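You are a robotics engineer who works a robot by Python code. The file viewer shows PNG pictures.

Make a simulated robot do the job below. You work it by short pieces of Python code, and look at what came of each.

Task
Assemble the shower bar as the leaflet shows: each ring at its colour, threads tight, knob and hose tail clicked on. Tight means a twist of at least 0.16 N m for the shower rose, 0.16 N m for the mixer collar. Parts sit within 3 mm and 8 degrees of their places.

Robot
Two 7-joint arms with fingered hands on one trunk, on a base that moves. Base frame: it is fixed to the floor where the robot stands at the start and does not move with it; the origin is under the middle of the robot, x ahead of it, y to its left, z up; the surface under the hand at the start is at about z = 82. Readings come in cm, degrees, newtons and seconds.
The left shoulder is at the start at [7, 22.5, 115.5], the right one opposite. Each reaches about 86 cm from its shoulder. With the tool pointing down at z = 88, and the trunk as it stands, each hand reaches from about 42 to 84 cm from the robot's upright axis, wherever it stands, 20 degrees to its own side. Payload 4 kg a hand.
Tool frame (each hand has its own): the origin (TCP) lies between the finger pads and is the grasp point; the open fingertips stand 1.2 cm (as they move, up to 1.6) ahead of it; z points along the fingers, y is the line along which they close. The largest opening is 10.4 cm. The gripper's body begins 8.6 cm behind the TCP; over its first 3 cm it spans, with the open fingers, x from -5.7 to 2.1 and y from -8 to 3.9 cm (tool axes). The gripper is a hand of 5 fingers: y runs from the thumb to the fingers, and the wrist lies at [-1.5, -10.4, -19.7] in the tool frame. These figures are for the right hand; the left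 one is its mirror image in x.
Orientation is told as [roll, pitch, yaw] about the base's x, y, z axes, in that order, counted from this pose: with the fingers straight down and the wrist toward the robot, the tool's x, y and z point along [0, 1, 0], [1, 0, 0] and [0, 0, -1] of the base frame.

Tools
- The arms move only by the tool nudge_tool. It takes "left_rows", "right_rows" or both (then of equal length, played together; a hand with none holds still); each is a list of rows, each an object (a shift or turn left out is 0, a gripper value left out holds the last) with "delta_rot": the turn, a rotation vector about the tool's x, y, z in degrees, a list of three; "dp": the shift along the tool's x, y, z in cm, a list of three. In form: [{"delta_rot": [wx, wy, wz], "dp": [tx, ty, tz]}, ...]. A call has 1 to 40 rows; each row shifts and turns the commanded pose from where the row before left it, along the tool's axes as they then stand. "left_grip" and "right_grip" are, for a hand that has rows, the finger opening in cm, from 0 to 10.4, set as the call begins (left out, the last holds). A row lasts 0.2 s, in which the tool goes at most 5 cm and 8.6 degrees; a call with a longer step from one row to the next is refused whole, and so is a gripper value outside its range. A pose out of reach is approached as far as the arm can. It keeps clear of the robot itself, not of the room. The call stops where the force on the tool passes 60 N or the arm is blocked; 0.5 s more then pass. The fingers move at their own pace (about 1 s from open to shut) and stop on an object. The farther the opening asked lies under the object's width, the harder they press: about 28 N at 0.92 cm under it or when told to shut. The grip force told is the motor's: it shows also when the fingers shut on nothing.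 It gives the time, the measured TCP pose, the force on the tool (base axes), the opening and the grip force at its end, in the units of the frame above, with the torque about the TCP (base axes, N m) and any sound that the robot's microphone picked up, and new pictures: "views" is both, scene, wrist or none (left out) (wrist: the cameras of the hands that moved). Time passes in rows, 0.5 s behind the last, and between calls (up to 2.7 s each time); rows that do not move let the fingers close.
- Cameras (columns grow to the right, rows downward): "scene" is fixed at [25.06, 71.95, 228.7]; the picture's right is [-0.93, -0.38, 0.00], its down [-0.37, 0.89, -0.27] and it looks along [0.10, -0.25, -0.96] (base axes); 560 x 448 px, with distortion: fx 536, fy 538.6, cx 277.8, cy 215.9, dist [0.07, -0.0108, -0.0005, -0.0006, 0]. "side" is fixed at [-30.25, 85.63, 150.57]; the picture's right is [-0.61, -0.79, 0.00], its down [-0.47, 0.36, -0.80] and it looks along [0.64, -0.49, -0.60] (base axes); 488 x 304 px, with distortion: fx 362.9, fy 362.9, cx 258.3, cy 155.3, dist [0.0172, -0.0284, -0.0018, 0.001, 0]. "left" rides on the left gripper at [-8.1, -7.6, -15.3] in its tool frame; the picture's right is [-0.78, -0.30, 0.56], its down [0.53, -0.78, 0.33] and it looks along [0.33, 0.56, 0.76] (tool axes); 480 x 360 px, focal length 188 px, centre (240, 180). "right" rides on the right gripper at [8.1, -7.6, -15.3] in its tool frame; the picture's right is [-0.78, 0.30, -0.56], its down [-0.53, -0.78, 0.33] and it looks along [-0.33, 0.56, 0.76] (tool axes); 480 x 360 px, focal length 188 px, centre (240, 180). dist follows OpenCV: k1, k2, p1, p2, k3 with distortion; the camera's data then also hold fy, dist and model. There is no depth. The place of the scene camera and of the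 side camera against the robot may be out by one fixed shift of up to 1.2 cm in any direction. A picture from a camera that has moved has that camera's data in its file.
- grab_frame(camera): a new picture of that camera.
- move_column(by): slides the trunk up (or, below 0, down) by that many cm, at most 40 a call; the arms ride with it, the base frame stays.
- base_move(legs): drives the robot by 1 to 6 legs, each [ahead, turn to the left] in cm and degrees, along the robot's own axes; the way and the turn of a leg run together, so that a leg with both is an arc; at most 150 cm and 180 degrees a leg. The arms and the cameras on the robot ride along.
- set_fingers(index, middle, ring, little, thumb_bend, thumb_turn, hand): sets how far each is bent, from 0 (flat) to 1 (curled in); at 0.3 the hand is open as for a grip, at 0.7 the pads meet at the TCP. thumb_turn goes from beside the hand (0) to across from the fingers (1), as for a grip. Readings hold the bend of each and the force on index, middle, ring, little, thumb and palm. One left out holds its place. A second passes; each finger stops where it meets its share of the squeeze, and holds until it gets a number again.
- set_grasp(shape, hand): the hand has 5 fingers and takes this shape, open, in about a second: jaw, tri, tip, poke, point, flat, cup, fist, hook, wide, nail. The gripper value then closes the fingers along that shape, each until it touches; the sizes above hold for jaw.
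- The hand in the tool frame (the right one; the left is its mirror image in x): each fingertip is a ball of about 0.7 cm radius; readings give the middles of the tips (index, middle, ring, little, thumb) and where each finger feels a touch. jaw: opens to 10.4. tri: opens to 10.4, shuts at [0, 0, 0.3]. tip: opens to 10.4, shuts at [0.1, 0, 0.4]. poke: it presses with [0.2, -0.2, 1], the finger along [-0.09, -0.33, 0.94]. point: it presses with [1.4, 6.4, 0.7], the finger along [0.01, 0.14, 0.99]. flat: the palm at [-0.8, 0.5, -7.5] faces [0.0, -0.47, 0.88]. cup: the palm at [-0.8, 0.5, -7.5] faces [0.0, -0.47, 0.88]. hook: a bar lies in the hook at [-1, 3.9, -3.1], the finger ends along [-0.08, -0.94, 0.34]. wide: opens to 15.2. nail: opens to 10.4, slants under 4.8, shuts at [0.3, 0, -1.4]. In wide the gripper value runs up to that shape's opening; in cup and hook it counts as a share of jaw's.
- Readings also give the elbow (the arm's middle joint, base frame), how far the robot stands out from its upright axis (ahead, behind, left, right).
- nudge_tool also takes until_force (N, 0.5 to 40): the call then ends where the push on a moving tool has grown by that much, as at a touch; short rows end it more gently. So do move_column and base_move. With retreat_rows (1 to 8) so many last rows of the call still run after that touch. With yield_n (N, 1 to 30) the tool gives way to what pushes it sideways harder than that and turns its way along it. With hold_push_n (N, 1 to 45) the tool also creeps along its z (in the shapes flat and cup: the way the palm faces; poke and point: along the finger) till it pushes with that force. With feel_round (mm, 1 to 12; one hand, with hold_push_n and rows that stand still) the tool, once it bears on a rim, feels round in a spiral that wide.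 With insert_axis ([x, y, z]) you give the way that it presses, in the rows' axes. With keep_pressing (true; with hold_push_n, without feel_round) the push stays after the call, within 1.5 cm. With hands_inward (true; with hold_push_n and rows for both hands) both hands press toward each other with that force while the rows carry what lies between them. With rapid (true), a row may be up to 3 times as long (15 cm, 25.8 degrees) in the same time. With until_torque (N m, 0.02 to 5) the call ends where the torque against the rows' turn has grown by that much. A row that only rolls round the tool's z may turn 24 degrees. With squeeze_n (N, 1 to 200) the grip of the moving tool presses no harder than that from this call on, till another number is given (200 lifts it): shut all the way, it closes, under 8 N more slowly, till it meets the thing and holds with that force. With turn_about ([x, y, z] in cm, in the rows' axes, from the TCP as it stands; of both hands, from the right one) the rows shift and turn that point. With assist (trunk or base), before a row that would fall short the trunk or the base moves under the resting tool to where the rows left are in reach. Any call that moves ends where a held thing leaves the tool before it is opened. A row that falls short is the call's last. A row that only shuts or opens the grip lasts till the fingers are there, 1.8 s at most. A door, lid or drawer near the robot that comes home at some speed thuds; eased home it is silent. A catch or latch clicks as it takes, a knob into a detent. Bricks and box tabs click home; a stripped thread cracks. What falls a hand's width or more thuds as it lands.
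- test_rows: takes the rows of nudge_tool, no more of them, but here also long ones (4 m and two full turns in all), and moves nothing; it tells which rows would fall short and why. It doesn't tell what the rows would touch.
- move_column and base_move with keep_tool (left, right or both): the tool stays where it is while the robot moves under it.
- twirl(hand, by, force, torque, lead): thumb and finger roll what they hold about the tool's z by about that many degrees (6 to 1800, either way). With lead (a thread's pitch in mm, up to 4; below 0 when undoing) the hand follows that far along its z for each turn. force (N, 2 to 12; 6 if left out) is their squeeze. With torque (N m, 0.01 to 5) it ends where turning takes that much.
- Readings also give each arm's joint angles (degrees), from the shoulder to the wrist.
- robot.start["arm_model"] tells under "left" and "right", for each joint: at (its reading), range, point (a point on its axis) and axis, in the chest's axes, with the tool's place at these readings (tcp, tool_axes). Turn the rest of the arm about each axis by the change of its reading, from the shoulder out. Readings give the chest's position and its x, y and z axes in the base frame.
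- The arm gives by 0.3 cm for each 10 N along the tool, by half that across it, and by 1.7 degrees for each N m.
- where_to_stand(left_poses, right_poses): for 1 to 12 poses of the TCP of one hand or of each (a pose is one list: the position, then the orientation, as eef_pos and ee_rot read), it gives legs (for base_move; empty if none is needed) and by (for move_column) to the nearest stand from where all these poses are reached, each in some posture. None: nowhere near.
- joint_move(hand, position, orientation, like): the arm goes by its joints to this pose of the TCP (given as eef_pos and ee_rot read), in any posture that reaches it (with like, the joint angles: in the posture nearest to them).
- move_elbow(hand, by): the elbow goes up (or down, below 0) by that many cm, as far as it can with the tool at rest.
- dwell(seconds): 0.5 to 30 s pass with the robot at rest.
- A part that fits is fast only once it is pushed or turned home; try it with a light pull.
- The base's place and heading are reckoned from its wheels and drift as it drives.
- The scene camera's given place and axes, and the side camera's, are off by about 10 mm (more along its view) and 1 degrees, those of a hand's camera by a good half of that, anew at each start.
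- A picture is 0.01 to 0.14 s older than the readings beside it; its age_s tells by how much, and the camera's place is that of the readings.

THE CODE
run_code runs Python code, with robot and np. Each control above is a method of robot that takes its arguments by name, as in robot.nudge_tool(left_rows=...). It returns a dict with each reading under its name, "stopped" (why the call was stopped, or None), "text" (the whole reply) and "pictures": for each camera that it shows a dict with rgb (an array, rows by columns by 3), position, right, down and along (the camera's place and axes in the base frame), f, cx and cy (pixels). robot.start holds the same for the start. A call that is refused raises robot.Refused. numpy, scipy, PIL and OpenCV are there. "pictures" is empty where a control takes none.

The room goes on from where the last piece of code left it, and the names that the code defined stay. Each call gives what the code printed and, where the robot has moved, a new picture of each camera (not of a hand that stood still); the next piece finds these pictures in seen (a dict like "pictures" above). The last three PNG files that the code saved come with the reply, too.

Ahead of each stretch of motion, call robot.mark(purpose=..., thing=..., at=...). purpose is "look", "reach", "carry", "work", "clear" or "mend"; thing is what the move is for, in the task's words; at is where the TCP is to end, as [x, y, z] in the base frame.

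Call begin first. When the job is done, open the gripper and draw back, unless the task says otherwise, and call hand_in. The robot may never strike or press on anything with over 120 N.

Request:
begin()

```text
The code runs in /workdir/runs/start0.
time: 0.0
left_eef_pos: [42.41, 45.97, 111.96]
left_ee_rot: [0.0, 0.0, 0.0]
left_ft_force: [0.6, -0.1, 0.3]
left_torque: [-0.01, -0.02, 0.05]
left_finger_gap: 10.36
left_grasp_force: 0.1
left_shape: jaw
left_bend: [0.3, 0.3, 0.3, 0.3, 0.3, 0.97]
left_finger forces: [0.0, 0.0, 0.0, 0.1, 0.0, 0.1]
left_fingertips: [[-0.64, 5.76, 0.35], [1.05, 5.88, 0.38], [2.83, 5.98, 0.05], [4.33, 5.75, -1.9], [-0.04, -5.94, 0.2]]
left_joint angles: [16.9, 78.9, 24.6, 112.8, 81.9, -97.7, 18.0]
left_elbow: [10.22, 54.95, 110.79]
right_eef_pos: [54.66, 0.42, 111.69]
right_ee_rot: [0.0, 0.1, 0.0]
right_ft_force: [-0.4, -0.2, 0.4]
right_torque: [-0.01, -0.01, 0.02]
right_finger_gap: 10.38
right_grasp_force: 0.1
right_shape: jaw
right_bend: [0.3, 0.3, 0.3, 0.3, 0.3, 0.97]
right_finger forces: [0.0, 0.2, 0.0, 0.0, 0.1, 0.1]
right_fingertips: [[0.55, 5.79, 0.3], [-1.14, 5.97, 0.42], [-2.84, 5.83, -0.01], [-4.31, 5.71, -1.88], [0.01, -5.85, 0.16]]
right_joint angles: [98.8, 16.3, -72.1, 96.3, -116.3, 101.1, -106.9]
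right_elbow: [38.68, -30.08, 121.04]
trunk travel left (down, up): [-65.0, 29.0]
robot x, y, heading: [0.36, -0.06, -0.1]
stands out: [62.2, 27.0, 61.8, 36.6]
chest position: [-0.04, -0.01, 115.38]
chest axes: [[1.0, 0.0, -0.0002], [0.0, 1.0, -0.0002], [0.0002, 0.0002, 1.0]]
at 0 s; pictures: scene, right, left, side
```

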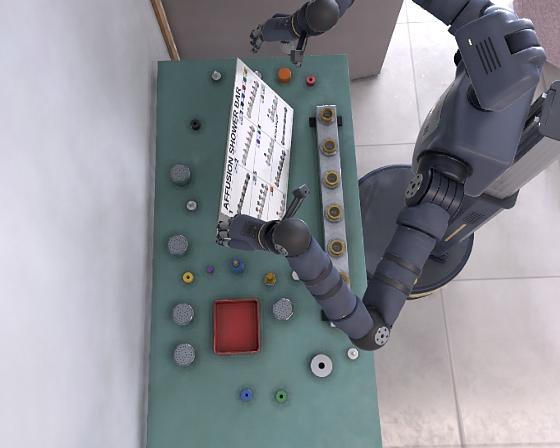

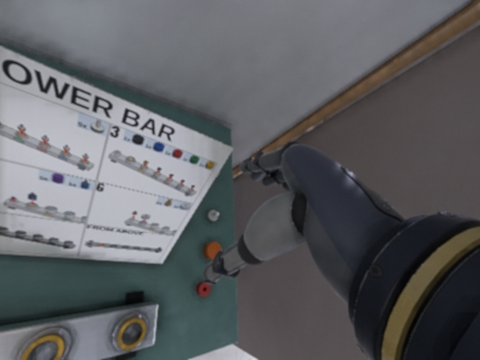

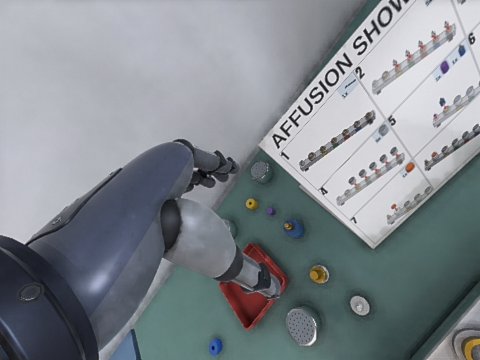

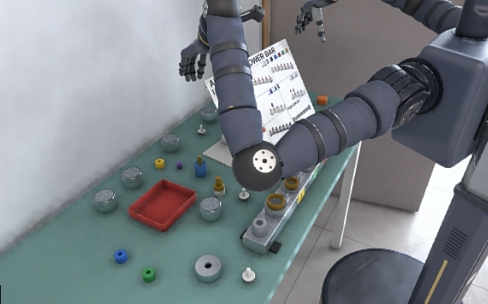

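```python
import numpy as np, cv2, os
from PIL import Image
print(robot.start.keys())
P=robot.start['pictures']
for k,v in P.items():
    print(k,{a:(b if a!='rgb' else b.shape) for a,b in v.items()})
def up(im,box=None,s=3,name='a.png'):
    a=Image.fromarray(np.asarray(im).astype(np.uint8))
    if box: a=a.crop(box)
    a=a.resize((int(a.width*s),int(a.height*s)),Image.LANCZOS)
    a.save(name); return a
up(P['scene']['rgb'],(140,40,400,448),3.5,'scene.png')
up(P['left']['rgb'],(240,0,480,260),5,'left.png')
up(P['right']['rgb'],(0,40,260,360),4,'right.png')
print(robot.start['arm_model'])
```

```text
dict_keys(['stopped', 'text', 'time', 'left_eef_pos', 'left_ee_rot', 'left_ft_force', 'left_torque', 'left_finger_gap', 'left_grasp_force', 'left_shape', 'left_bend', 'left_finger forces', 'left_fingertips', 'left_joint angles', 'left_elbow', 'right_eef_pos', 'right_ee_rot', 'right_ft_force', 'right_torque', 'right_finger_gap', 'right_grasp_force', 'right_shape', 'right_bend', 'right_finger forces', 'right_fingertips', 'right_joint angles', 'right_elbow', 'trunk travel left (down, up)', 'robot x, y, heading', 'stands out', 'chest position', 'chest axes', 'pictures', 'arm_model'])
scene {'position': array([ 25.06,  71.95, 228.7 ]), 'right': array([-0.9252, -0.3795,  0.    ]), 'down': array([-0.3657,  0.8915, -0.2673]), 'along': array([ 0.1015, -0.2473, -0.9636]), 'f': 536.0, 'cx': 277.8, 'cy': 215.9, 'fy': 538.6, 'dist': array([ 0.07  , -0.0108, -0.0005, -0.0006,  0.    ]), 'model': 'radial', 'age_s': 0.11, 'rgb': (448, 560, 3)}
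right {'position': array([ 46.92,   8.49, 127.02]), 'right': array([ 0.2947, -0.7765,  0.557 ]), 'down': array([-0.7773, -0.5339, -0.333 ]), 'along': array([ 0.5559, -0.3349, -0.7609]), 'f': 188.1, 'cx': 240.0, 'cy': 180.0, 'age_s': 0.105, 'rgb': (360, 480, 3)}
left {'position': array([ 34.7 ,  37.72, 127.27]), 'right': array([-0.2967, -0.7757, -0.557 ]), 'down': array([-0.7768,  0.5353, -0.3317]), 'along': array([ 0.5555,  0.3343, -0.7614]), 'f': 188.1, 'cx': 240.0, 'cy': 180.0, 'age_s': 0.104, 'rgb': (360, 480, 3)}
side {'position': array([-30.25,  85.63, 150.57]), 'right': array([-0.6084, -0.7936,  0.    ]), 'down': array([-0.475 ,  0.3641, -0.8011]), 'along': array([ 0.6358, -0.4874, -0.5985]), 'f': 362.9, 'cx': 258.3, 'cy': 155.3, 'fy': 362.9, 'dist': array([ 0.0172, -0.0284, -0.0018,  0.001 ,  0.    ]), 'model': 'radial', 'age_s': 0.106, 'rgb': (304, 488, 3)}
{'left': {'at': [16.87, 78.92, 24.57, 112.76, 81.94, -97.73, 17.99], 'range': [[-66.0, 170.0], [-23.0, 147.0], [-147.0, 147.0], [2.0, 144.0], [-164.0, 164.0], [-115.0, 115.0], [-172.0, 172.0]], 'point': [[6.98, 15.48, 0.01], [6.98, 22.48, 0.01], [7.53, 32.19, -1.81], [10.33, 55.02, -4.74], [17.67, 53.86, 2.12], [31.83, 47.4, 16.34], [35.14, 47.4, 11.95]], 'axis': [[0.0, -1.0, -0.0002], [0.9569, -0.0001, 0.2904], [-0.0558, -0.9814, 0.1836], [0.657, -0.1746, -0.7334], [-0.6716, 0.3062, -0.6746], [-0.2468, -0.9511, -0.186], [-0.6019, 0.0001, 0.7986]], 'slides': [False, False, False, False, False, False, False], 'tcp': [42.28, 45.9, -3.38], 'tool_axes': [[0.0002, 1.0, 0.0001], [1.0, -0.0002, 0.0001], [0.0001, 0.0001, -1.0]]}, 'right': {'at': [98.8, 16.3, -72.15, 96.32, -116.31, 101.13, -106.88], 'range': [[-66.0, 170.0], [-23.0, 147.0], [-147.0, 147.0], [2.0, 144.0], [-164.0, 164.0], [-115.0, 115.0], [-172.0, 172.0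]], 'point': [[6.98, -15.52, 0.0], [6.98, -22.52, 0.0], [16.37, -25.3, 1.46], [38.72, -29.96, 5.54], [41.75, -21.0, 9.14], [44.1, -1.21, 16.01], [47.41, -1.21, 11.62]], 'axis': [[0.0, -1.0, -0.0002], [0.1532, 0.0002, -0.9882], [0.9485, -0.2806, 0.147], [-0.2308, -0.2944, 0.9274], [0.1113, 0.9389, 0.3258], [-0.7641, 0.2904, -0.576], [0.6019, 0.0001, -0.7985]], 'slides': [False, False, False, False, False, False, False], 'tcp': [54.55, 0.3, -3.71], 'tool_axes': [[0.0, 1.0, 0.0002], [1.0, 0.0, 0.0002], [0.0002, 0.0002, -1.0]]}}
at 0 s; pictures: scene.png, left.png, right.png
```

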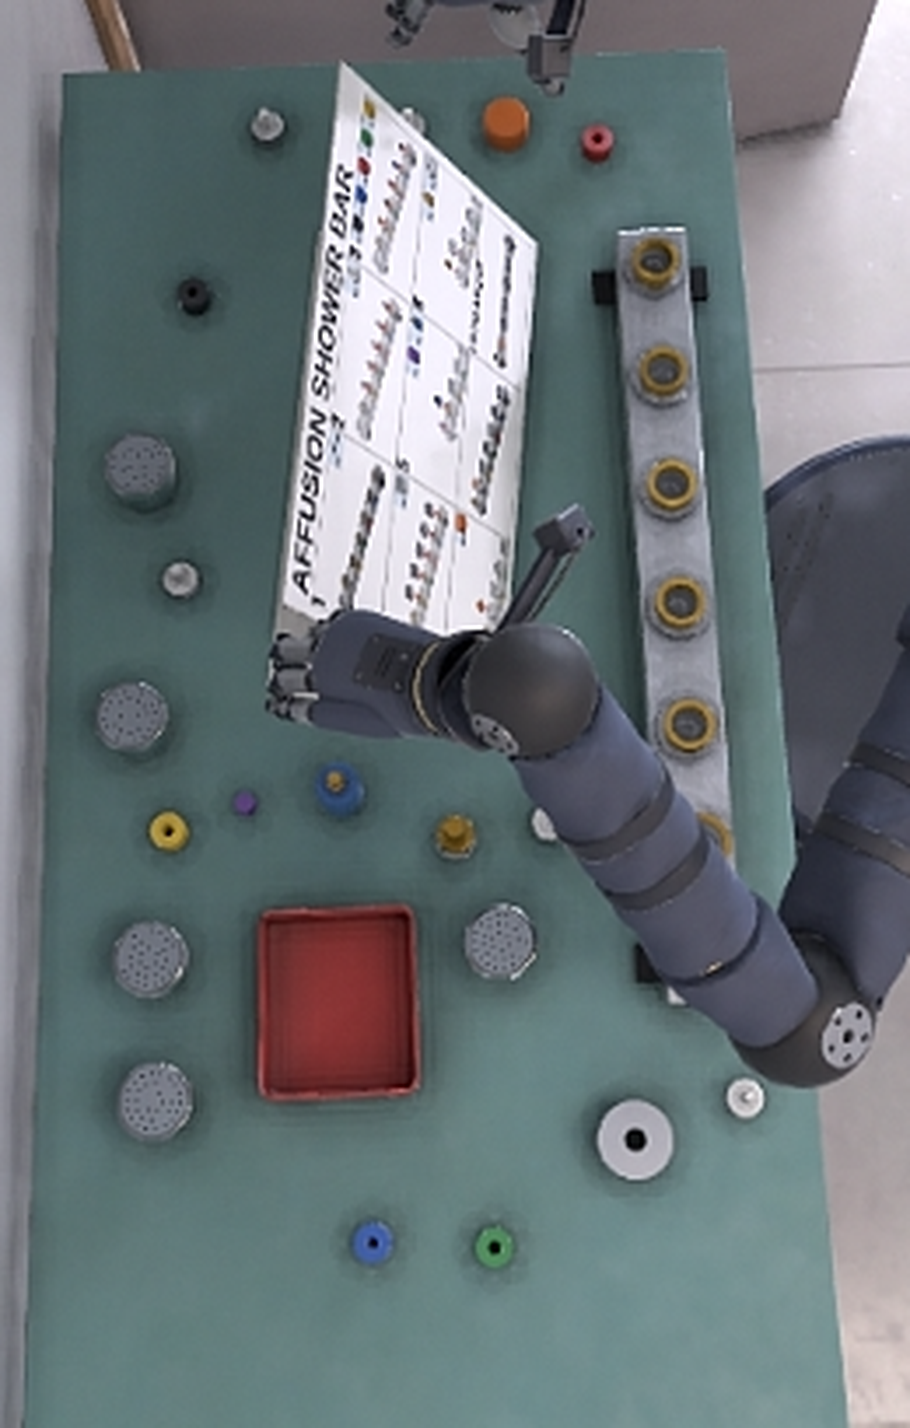

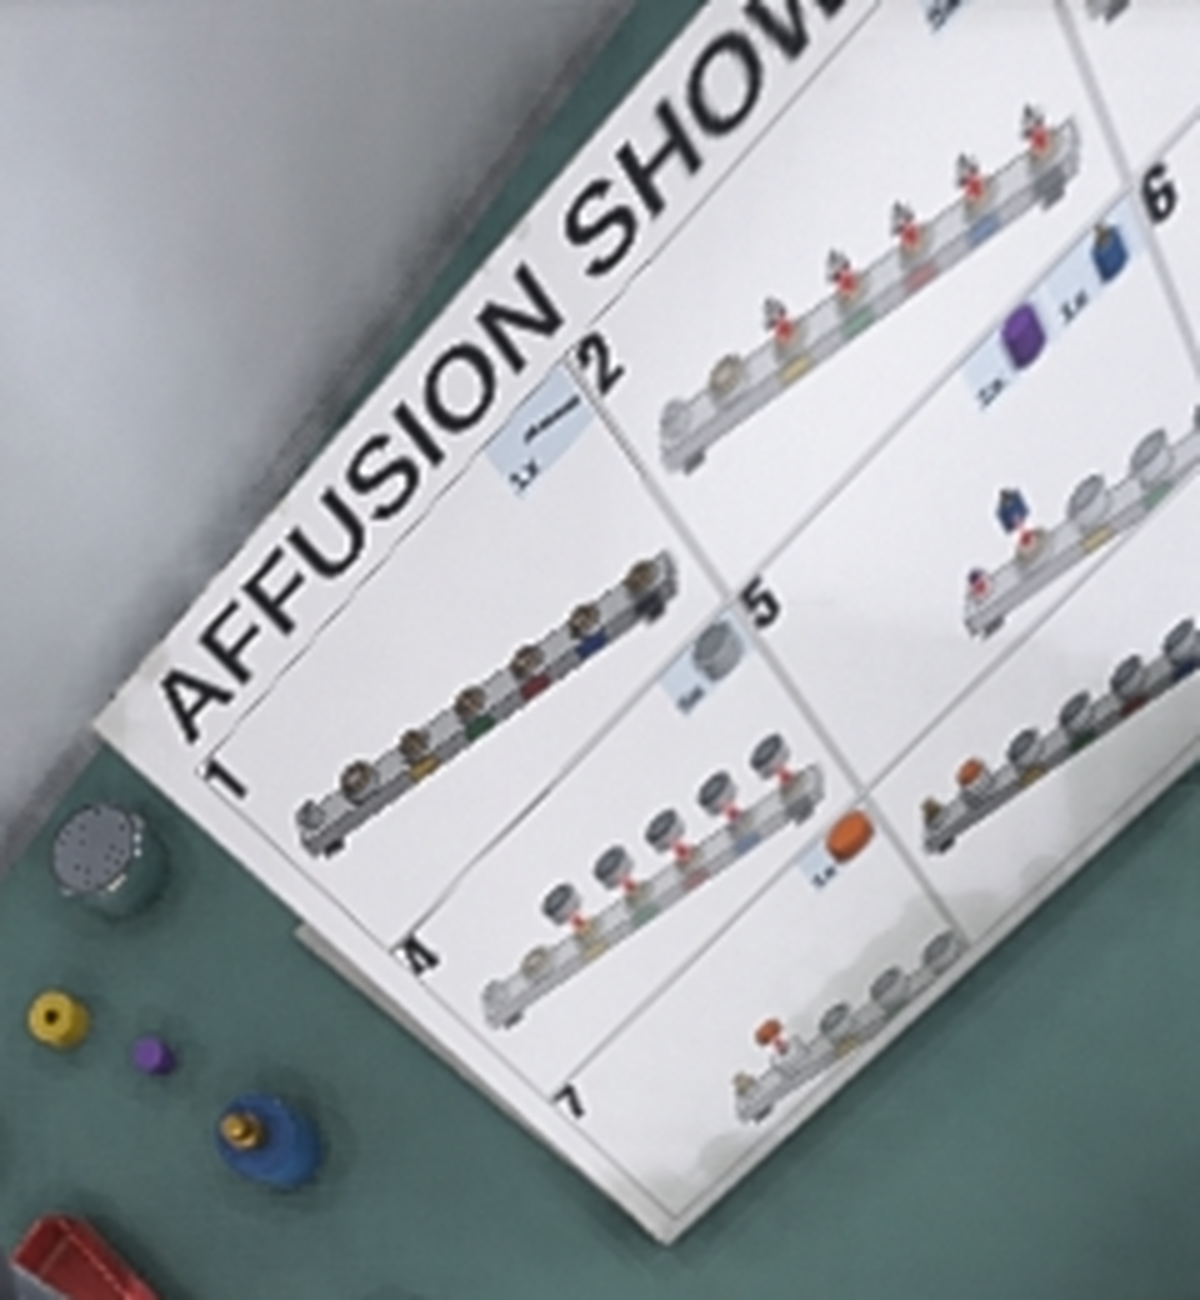

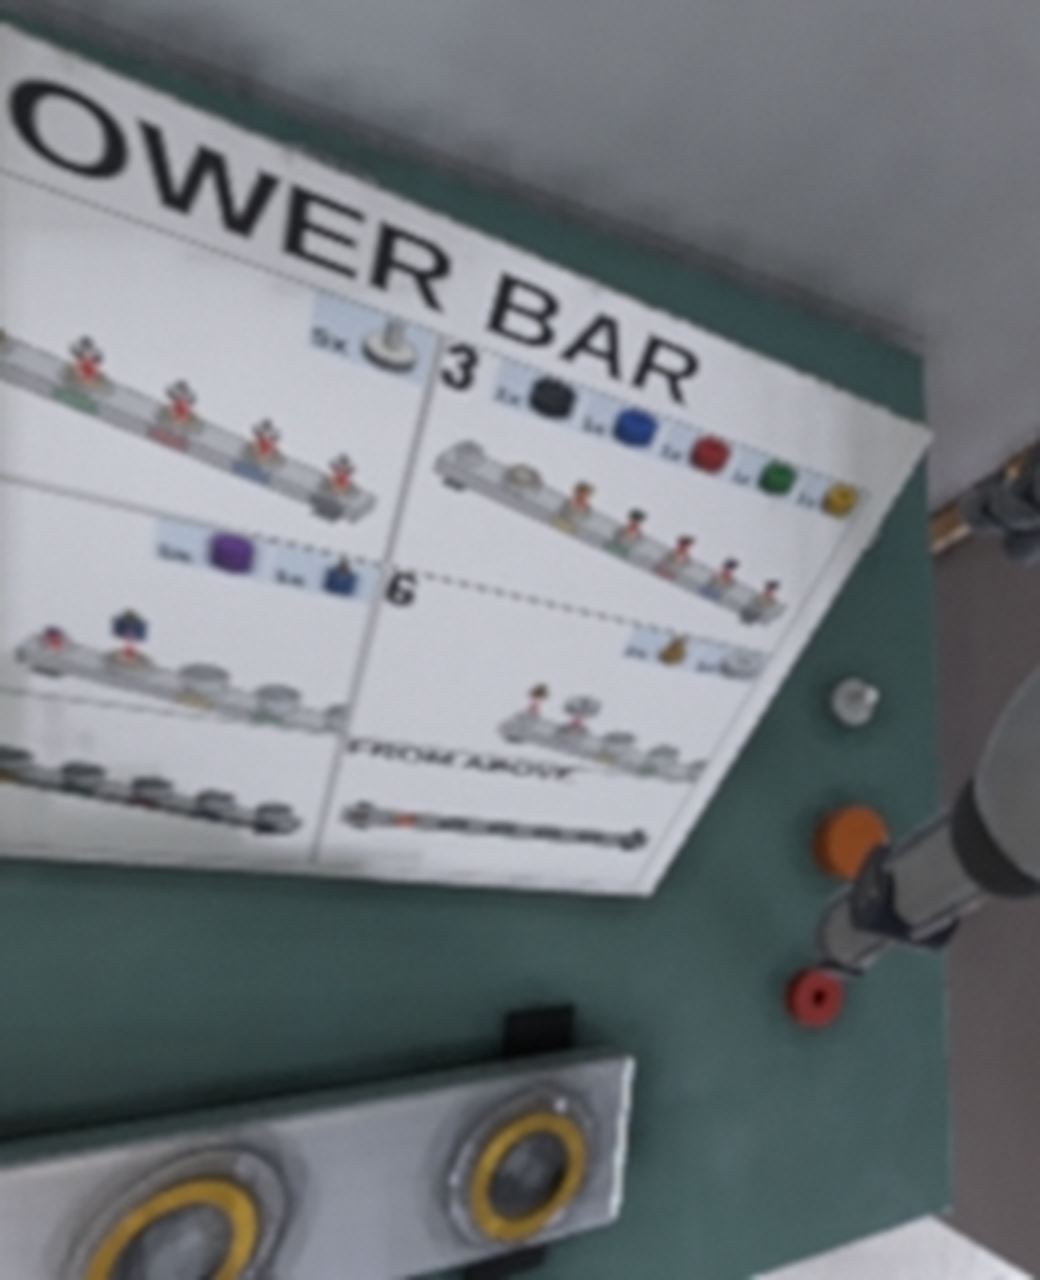

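```python
def ray(c,u,v):
    fy=c.get('fy',c['f'])
    if 'dist' in c and c['dist'] is not None:
        K=np.array([[c['f'],0,c['cx']],[0,fy,c['cy']],[0,0,1.]])
        x,y=cv2.undistortPoints(np.array([[[u,v]]],float),K,np.array(c['dist'],float))[0,0]
    else: x,y=(u-c['cx'])/c['f'],(v-c['cy'])/fy
    d=x*np.array(c['right'])+y*np.array(c['down'])+np.array(c['along'])
    return np.array(c['position'],float),d/np.linalg.norm(d)
def hit(c,u,v,z):
    o,d=ray(c,u,v); return o+d*(z-o[2])/d[2]
def proj(c,p):
    p=np.asarray(p,float); q=p-np.array(c['position'])
    x=q@np.array(c['right']);y=q@np.array(c['down']);z=q@np.array(c['along'])
    x=x/z;y=y/z
    if 'dist' in c and c['dist'] is not None:
        k1,k2,p1,p2,k3=c['dist'];r2=x*x+y*y
        s=1+k1*r2+k2*r2*r2+k3*r2**3
        x,y=x*s+2*p1*x*y+p2*(r2+2*x*x),y*s+p1*(r2+2*y*y)+2*p2*x*y
    return np.stack([c['f']*x+c['cx'],c.get('fy',c['f'])*y+c['cy']],-1)
def tri(obs):
    A=np.zeros((3,3));b=np.zeros(3)
    for c,u,v in obs:
        o,d=ray(c,u,v);M=np.eye(3)-np.outer(d,d);A+=M;b+=M@o
    p=np.linalg.solve(A,b)
    return p,[np.round(proj(c,p)-[u,v],1) for c,u,v in obs]
def plane_img(c,o,ex,ey,W,H,s):
    xs=np.arange(int(W*s))/s; ys=np.arange(int(H*s))/s
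    X,Y=np.meshgrid(xs,ys)
    p=np.array(o)+X[...,None]*np.array(ex)+Y[...,None]*np.array(ey)
    uv=proj(c,p).astype(np.float32)
    return cv2.remap(c['rgb'],uv[...,0],uv[...,1],cv2.INTER_CUBIC)
S0=dict(P)
# leaflet corners
TR=tri([(P['scene'],237.7,57.7),(P['right'],233,148.5)]);print(TR)
BR=tri([(P['scene'],293.4,109.7),(P['right'],162.5,263.5)]);print(BR)
BL=tri([(P['left'],373.4,248.5)]+[(P['side'],230,195)]);print(BL)
TL=tri([(P['left'],259,145),(P['scene'],218,220)]);print(TL)
for n,(u,v) in dict(orange=(284.5,75),red=(310.5,81),s1=(327.3,114.5),s2=(329.5,146),s3=(331.7,179),s4=(334,212),s5=(336.7,247),blue=(246.5,395),green=(281,396),collar=(321.5,365.5),tray=(236,326)).items():
    print(n,hit(P['scene'],u,v,83).round(1),hit(P['scene'],u,v,87).round(1))
print(tri([(P['scene'],310.5,79.7),(P['right'],204.5,289.5)]))
print(tri([(P['scene'],327.3,114.5),(P['right'],132,333.5)]))
print(tri([(P['scene'],188.3,277.5),(P['left'],250.3,203.4),(P['side'],159.5,161.5)]))
up(P['side']['rgb'],(70,80,350,304),4.5,'side.png')
```

```text
(array([ 63.8958811 ,   4.28616737, 107.22261654]), [array([-0.1, -7.5]), array([-13. ,  -0.1])])
(array([51.34003062, -4.87030914, 67.08831455]), [array([-0.9, -0.1]), array([-0.2,  1.2])])
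(array([39.02732189, 39.55461226, 73.37923467]), [array([-16.8,  -2.3]), array([10.3, -0.6])])
(array([ 52.3368754 ,  44.29405811, 105.17919882]), [array([-6.1, 16.4]), array([ -1.7, -10.9])])
orange [55.2 -6.9 83. ] [54.4 -4.8 87. ]
red [47.2 -8.1 83. ] [46.6 -5.9 87. ]
s1 [38.6  0.2 83. ] [38.2  2.2 87. ]
s2 [34.4  9.3 83. ] [34.2 11.  87. ]
s3 [30.2 18.6 83. ] [30.1 20.  87. ]
s4 [26.1 27.5 83. ] [26.1 28.7 87. ]
s5 [21.9 36.6 83. ] [22.  37.6 87. ]
blue [29.8 81.5 83. ] [29.7 81.2 87. ]
green [21.5 78.4 83. ] [21.6 78.2 87. ]
collar [14.6 67.5 83. ] [14.9 67.6 87. ]
tray [39.2 66.8 83. ] [38.8 66.9 87. ]
(array([ 50.53285256, -22.60478241,  59.06674397]), [array([ 2.3, -1.7]), array([-1.6, -2.7])])
(array([38.56208479, -2.57441923, 78.54938309]), [array([ 2.1, -1.2]), array([-1.2, -4.1])])
(array([57.2110545 , 57.67788578, 82.99038723]), [array([ 0.7, -8.5]), array([-1.4,  4.6]), array([-3.9,  1.7])])
at 0 s; pictures: side.png
```

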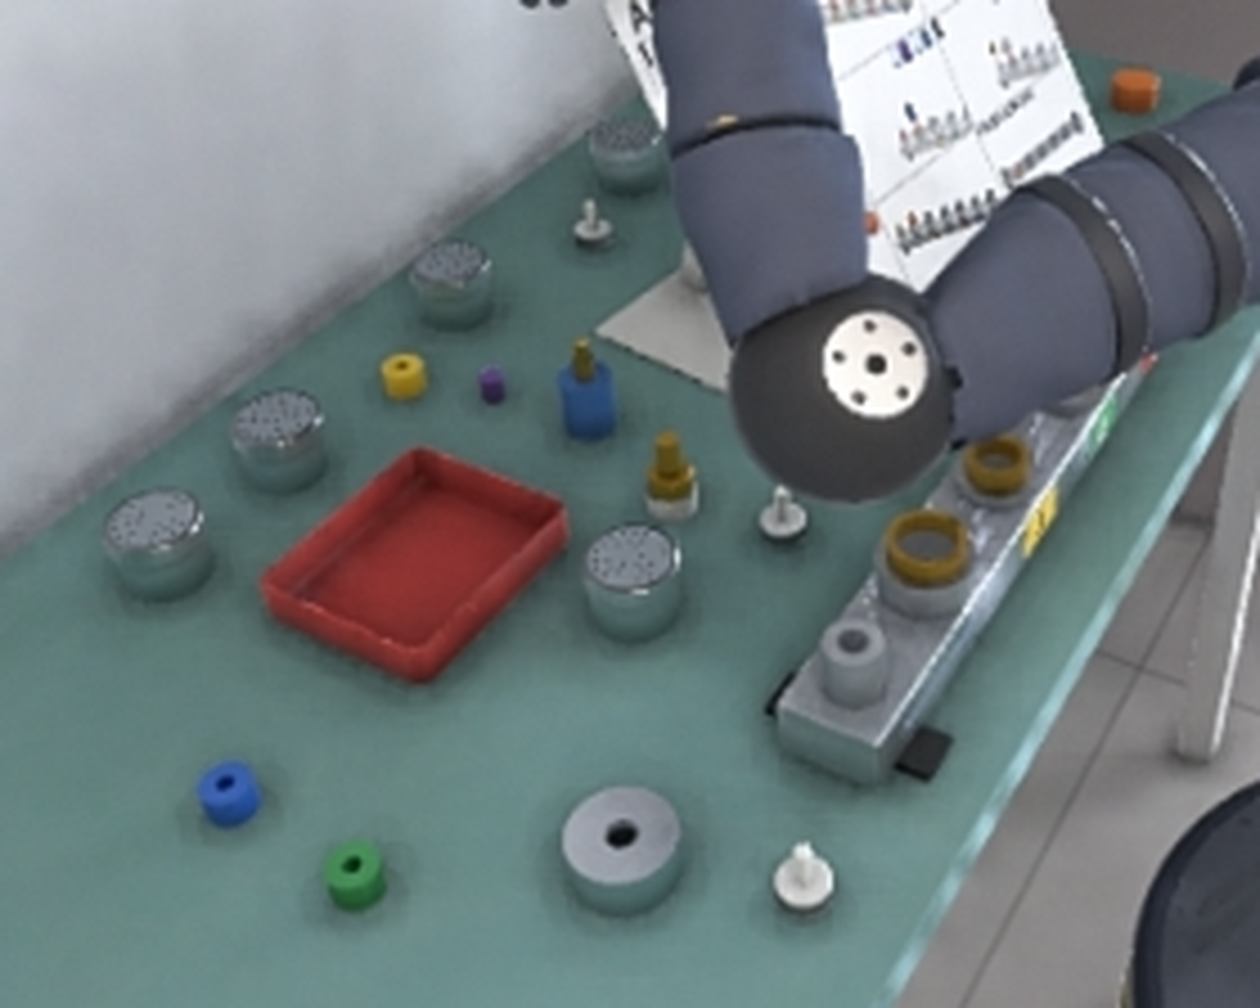

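```python
import time
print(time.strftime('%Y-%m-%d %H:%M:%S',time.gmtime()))
print([m for m in dir(robot) if not m.startswith('_')])
r=robot.grab_frame(camera='left'); print(r.keys()); print(r['text'])
def avg(cam,n=6):
    fs=[robot.grab_frame(camera=cam)['pictures'][cam] for i in range(n)]
    c=dict(fs[-1]); c['rgb']=np.clip(np.mean([f['rgb'].astype(float) for f in fs],0)+0.5,0,255).astype(np.uint8); return c
A0={k:avg(k) for k in ['scene','side','left','right']}
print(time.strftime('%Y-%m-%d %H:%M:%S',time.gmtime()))
def rect(c,quad,W,H,name):
    M=cv2.getPerspectiveTransform(np.float32([[0,0],[W,0],[W,H],[0,H]]),np.float32(quad))
    im=cv2.warpPerspective(c['rgb'],M,(W,H),flags=cv2.INTER_LANCZOS4|cv2.WARP_INVERSE_MAP)
    Image.fromarray(im).save(name)
rect(A0['left'],[[259,145],[430,-51],[560,90],[373.4,248.5]],1500,1100,'l.png')
rect(A0['right'],[[-60,19],[233,148.5],[162.5,263.5],[-60,251]],1400,1100,'r.png')
up(A0['left']['rgb'],(190,140,480,360),5,'left.png')
```

```text
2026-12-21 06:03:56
['Refused', 'start']
dict_keys(['stopped', 'text', 'taken', 'pictures'])
taken
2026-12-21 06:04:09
at 0 s; pictures: l.png, r.png, left.png
```

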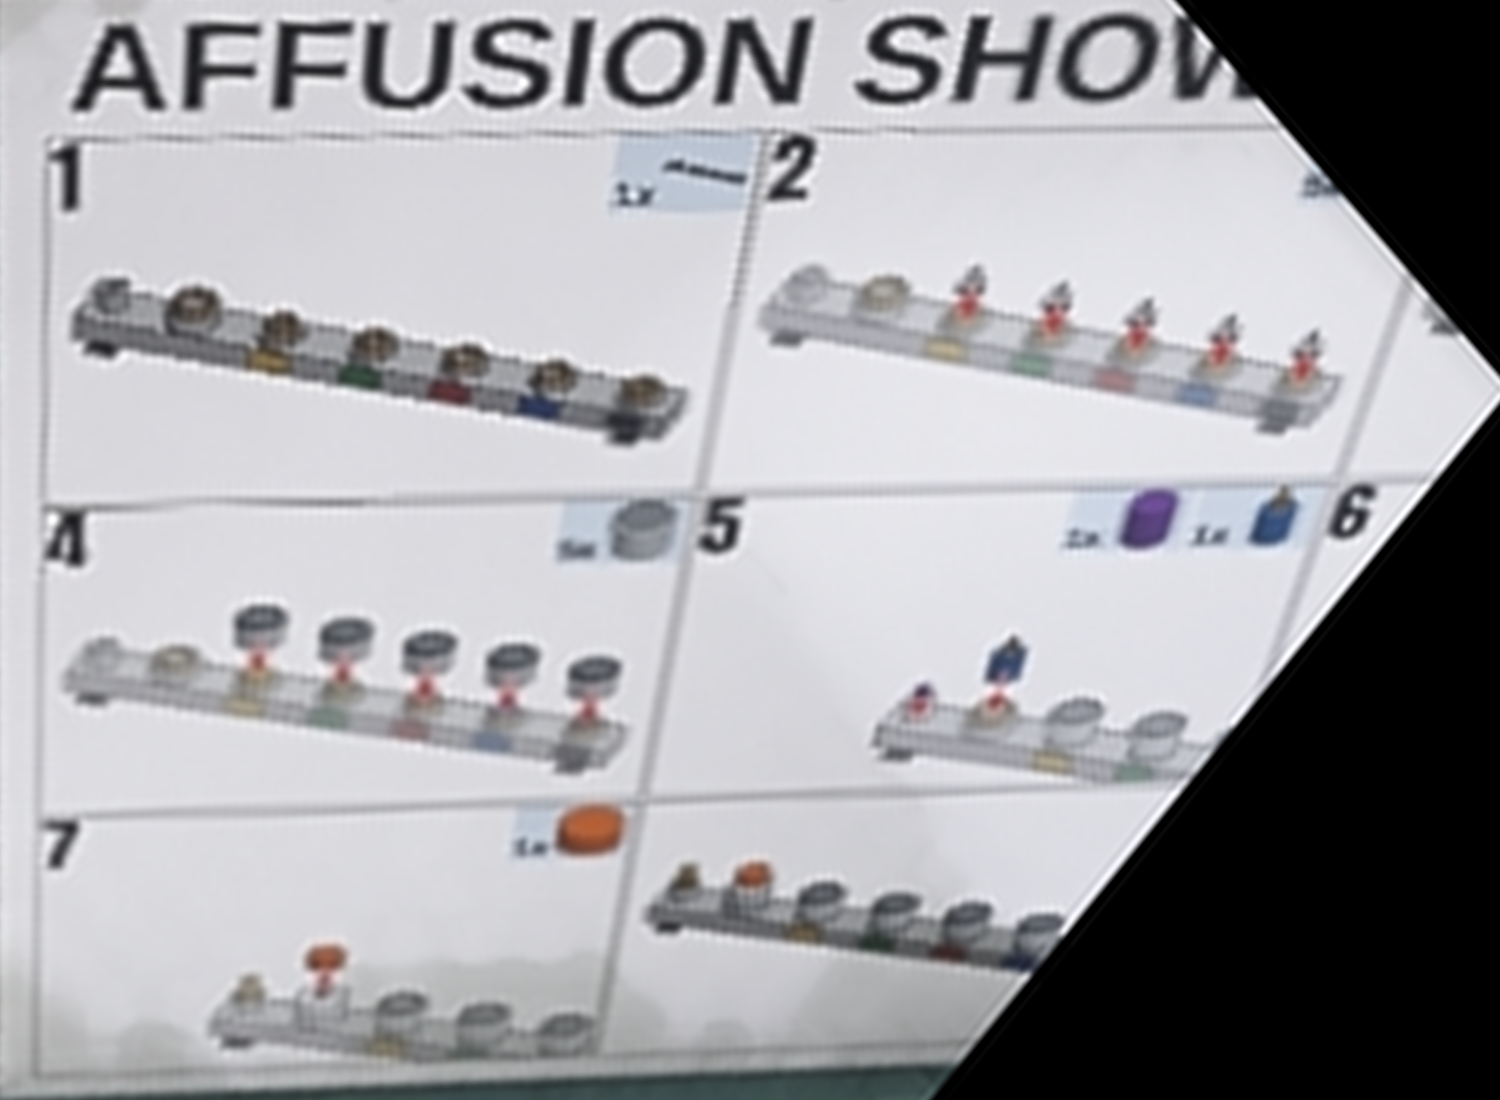

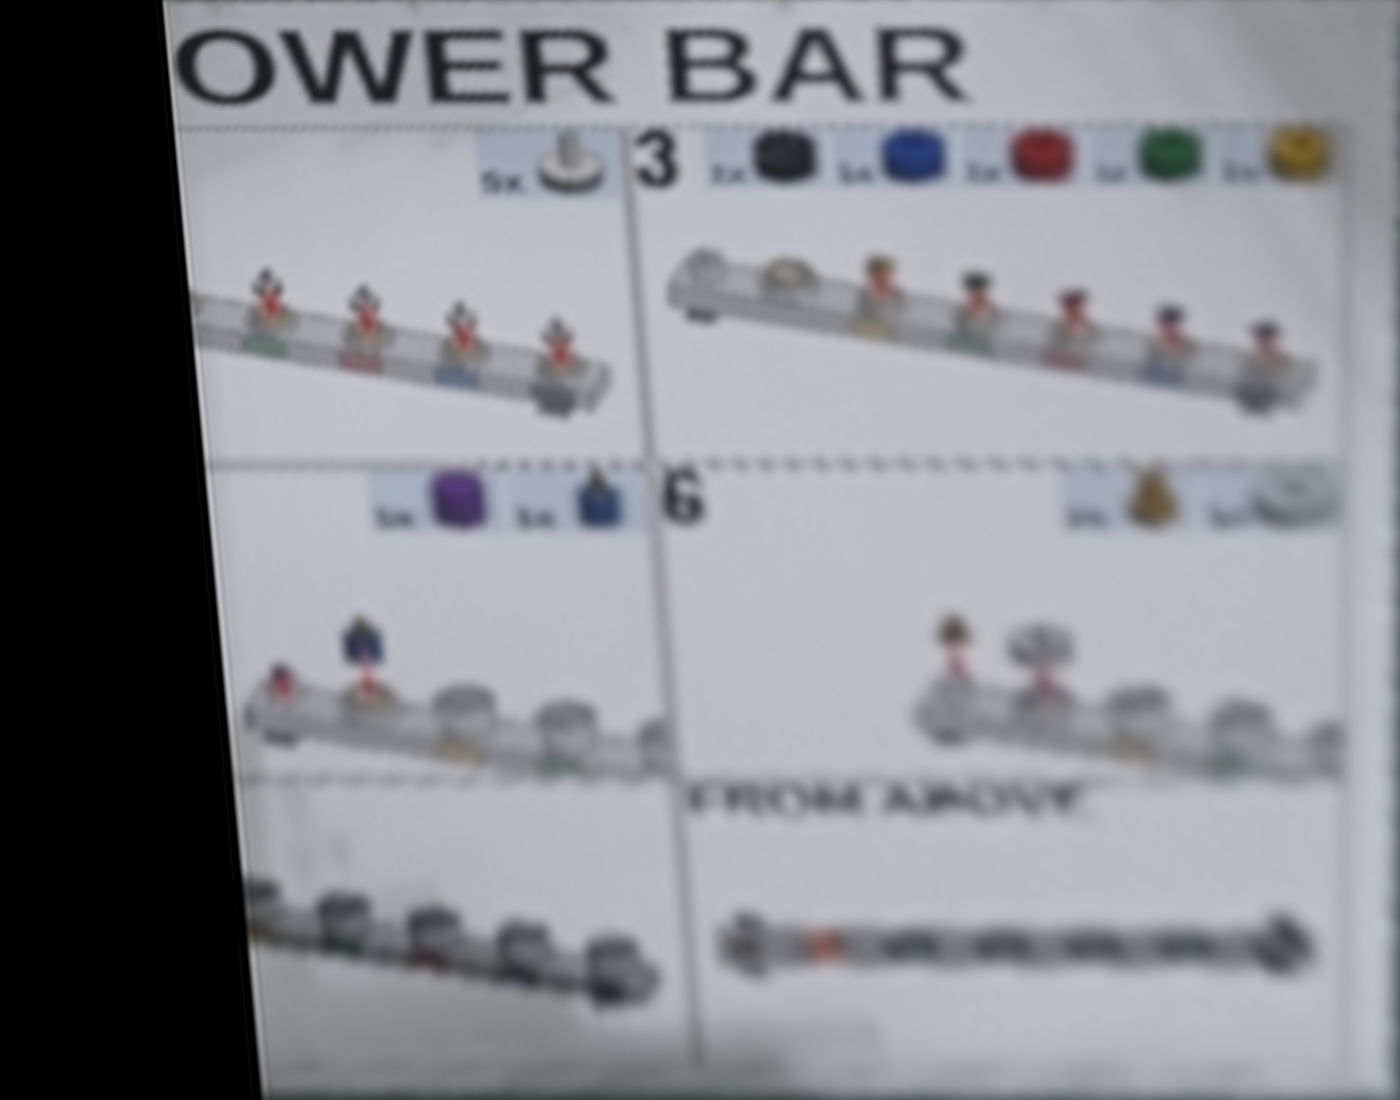

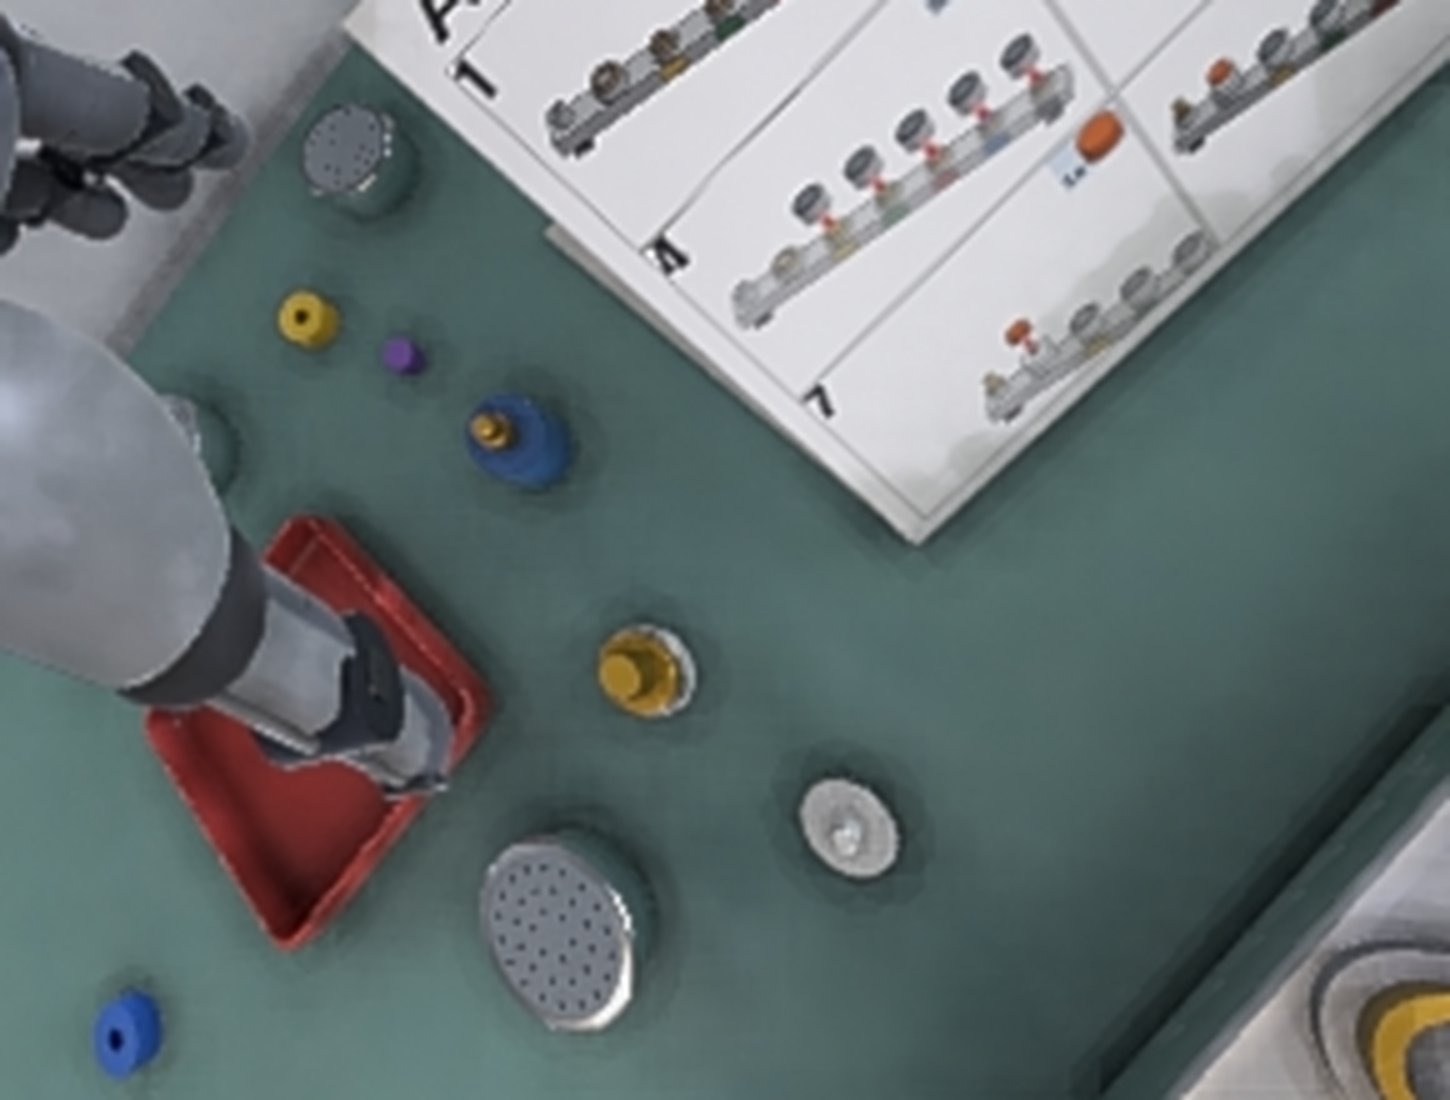

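```python
from PIL import ImageDraw
def tiles(c,pts,r=14,s=10,name='t.png',cols=5,marks=None,gain=1.0):
    # pts: dict name->(u,v); crop centred on int pixel; ticks give pixel-index coords (pixel centre = integer)
    n=len(pts);rows=(n+cols-1)//cols;w=(2*r+1)*s
    out=Image.new('RGB',(cols*(w+4),rows*(w+4)))
    im=c['rgb'] if isinstance(c,dict) else c
    im=np.clip(im.astype(float)*gain,0,255).astype(np.uint8)
    for i,(k,(u,v)) in enumerate(pts.items()):
        u0,v0=int(round(u)),int(round(v))
        M=np.array([[1/s,0,u0-r-0.5+0.5/s],[0,1/s,v0-r-0.5+0.5/s]])
        t=Image.fromarray(cv2.warpAffine(im,M,(w,w),flags=cv2.INTER_CUBIC|cv2.WARP_INVERSE_MAP))
        d=ImageDraw.Draw(t)
        f=lambda a,b:((a-u0+r+0.5)*s-0.5,(b-v0+r+0.5)*s-0.5)
        for a in range(u0-r,u0+r+1):
            if a%5==0: x=f(a,0)[0]; d.line([x,0,x,8],fill='yellow'); d.text((x-8,9),str(a),fill='yellow') if (a%10==0 or s>=8) else None
        for b in range(v0-r,v0+r+1):
            if b%5==0: y=f(0,b)[1]; d.line([0,y,8,y],fill='yellow'); d.text((9,y-5),str(b),fill='yellow') if (b%10==0 or s>=8) else None
        x,y=f(u,v); d.line([x-5,y,x+5,y],fill='red'); d.line([x,y-5,x,y+5],fill='red')
        if marks is not None:
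            for m in marks:
                m=np.atleast_2d(m)
                for a,b in m:
                    x,y=f(a,b); d.ellipse([x-1,y-1,x+1,y+1],fill='cyan')
        d.text((w//2-20,w-14),f'{k} {u:.1f},{v:.1f}',fill='white')
        out.paste(t,((i%cols)*(w+4),(i//cols)*(w+4)))
    out.save(name)
sc=dict(yel=(187.8,277.2),pur=(209.3,269),cart=(235.2,262.5),tail=(269.5,277.5),R2=(177.3,244.3),R5=(282.5,309),blue=(246.2,394.6),green=(280.7,396),collar=(321,365.2),V5=(352.8,353.5),R3=(182.5,313.7),R4=(184,354.3),R1=(179.5,173),V3=(191,205),V1=(215.7,74.5),knob=(284.3,74),red=(310.2,79),s1=(327,114),s2=(329,145.5),black=(194.7,124))
tiles(A0['scene'],sc,name='t1.png')
lf=dict(yel=(249.8,203),pur=(269.3,210.4),cart=(287.2,225.3),tail=(314,275.3),R2=(259,169.6),R5=(301,325.8),blue=(212.7,347.5),V4=(358.6,306.8),TL=(258.5,144.3),BL=(373,248.5))
tiles(A0['left'],lf,r=20,s=7,name='t2.png')
sd=dict(yel=(159,161),pur=(178.7,163),cart=(199,156.2),tail=(217.7,177),R2=(170,138.5),R5=(210,203.3),blue=(119.5,253.5),green=(148,271.7),collar=(207.6,265),V5=(248,268.5),R3=(131.5,172.5),R4=(103.7,195.3),R1=(208.3,110.5),V3=(200.7,125),V4=(243.3,189),knob=(322,97),inlet=(259,222),mix=(275.7,201),s5=(291,181.5))
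tiles(A0['side'],sd,name='t3.png')
```

```text
at 0 s; pictures: t1.png, t2.png, t3.png
```

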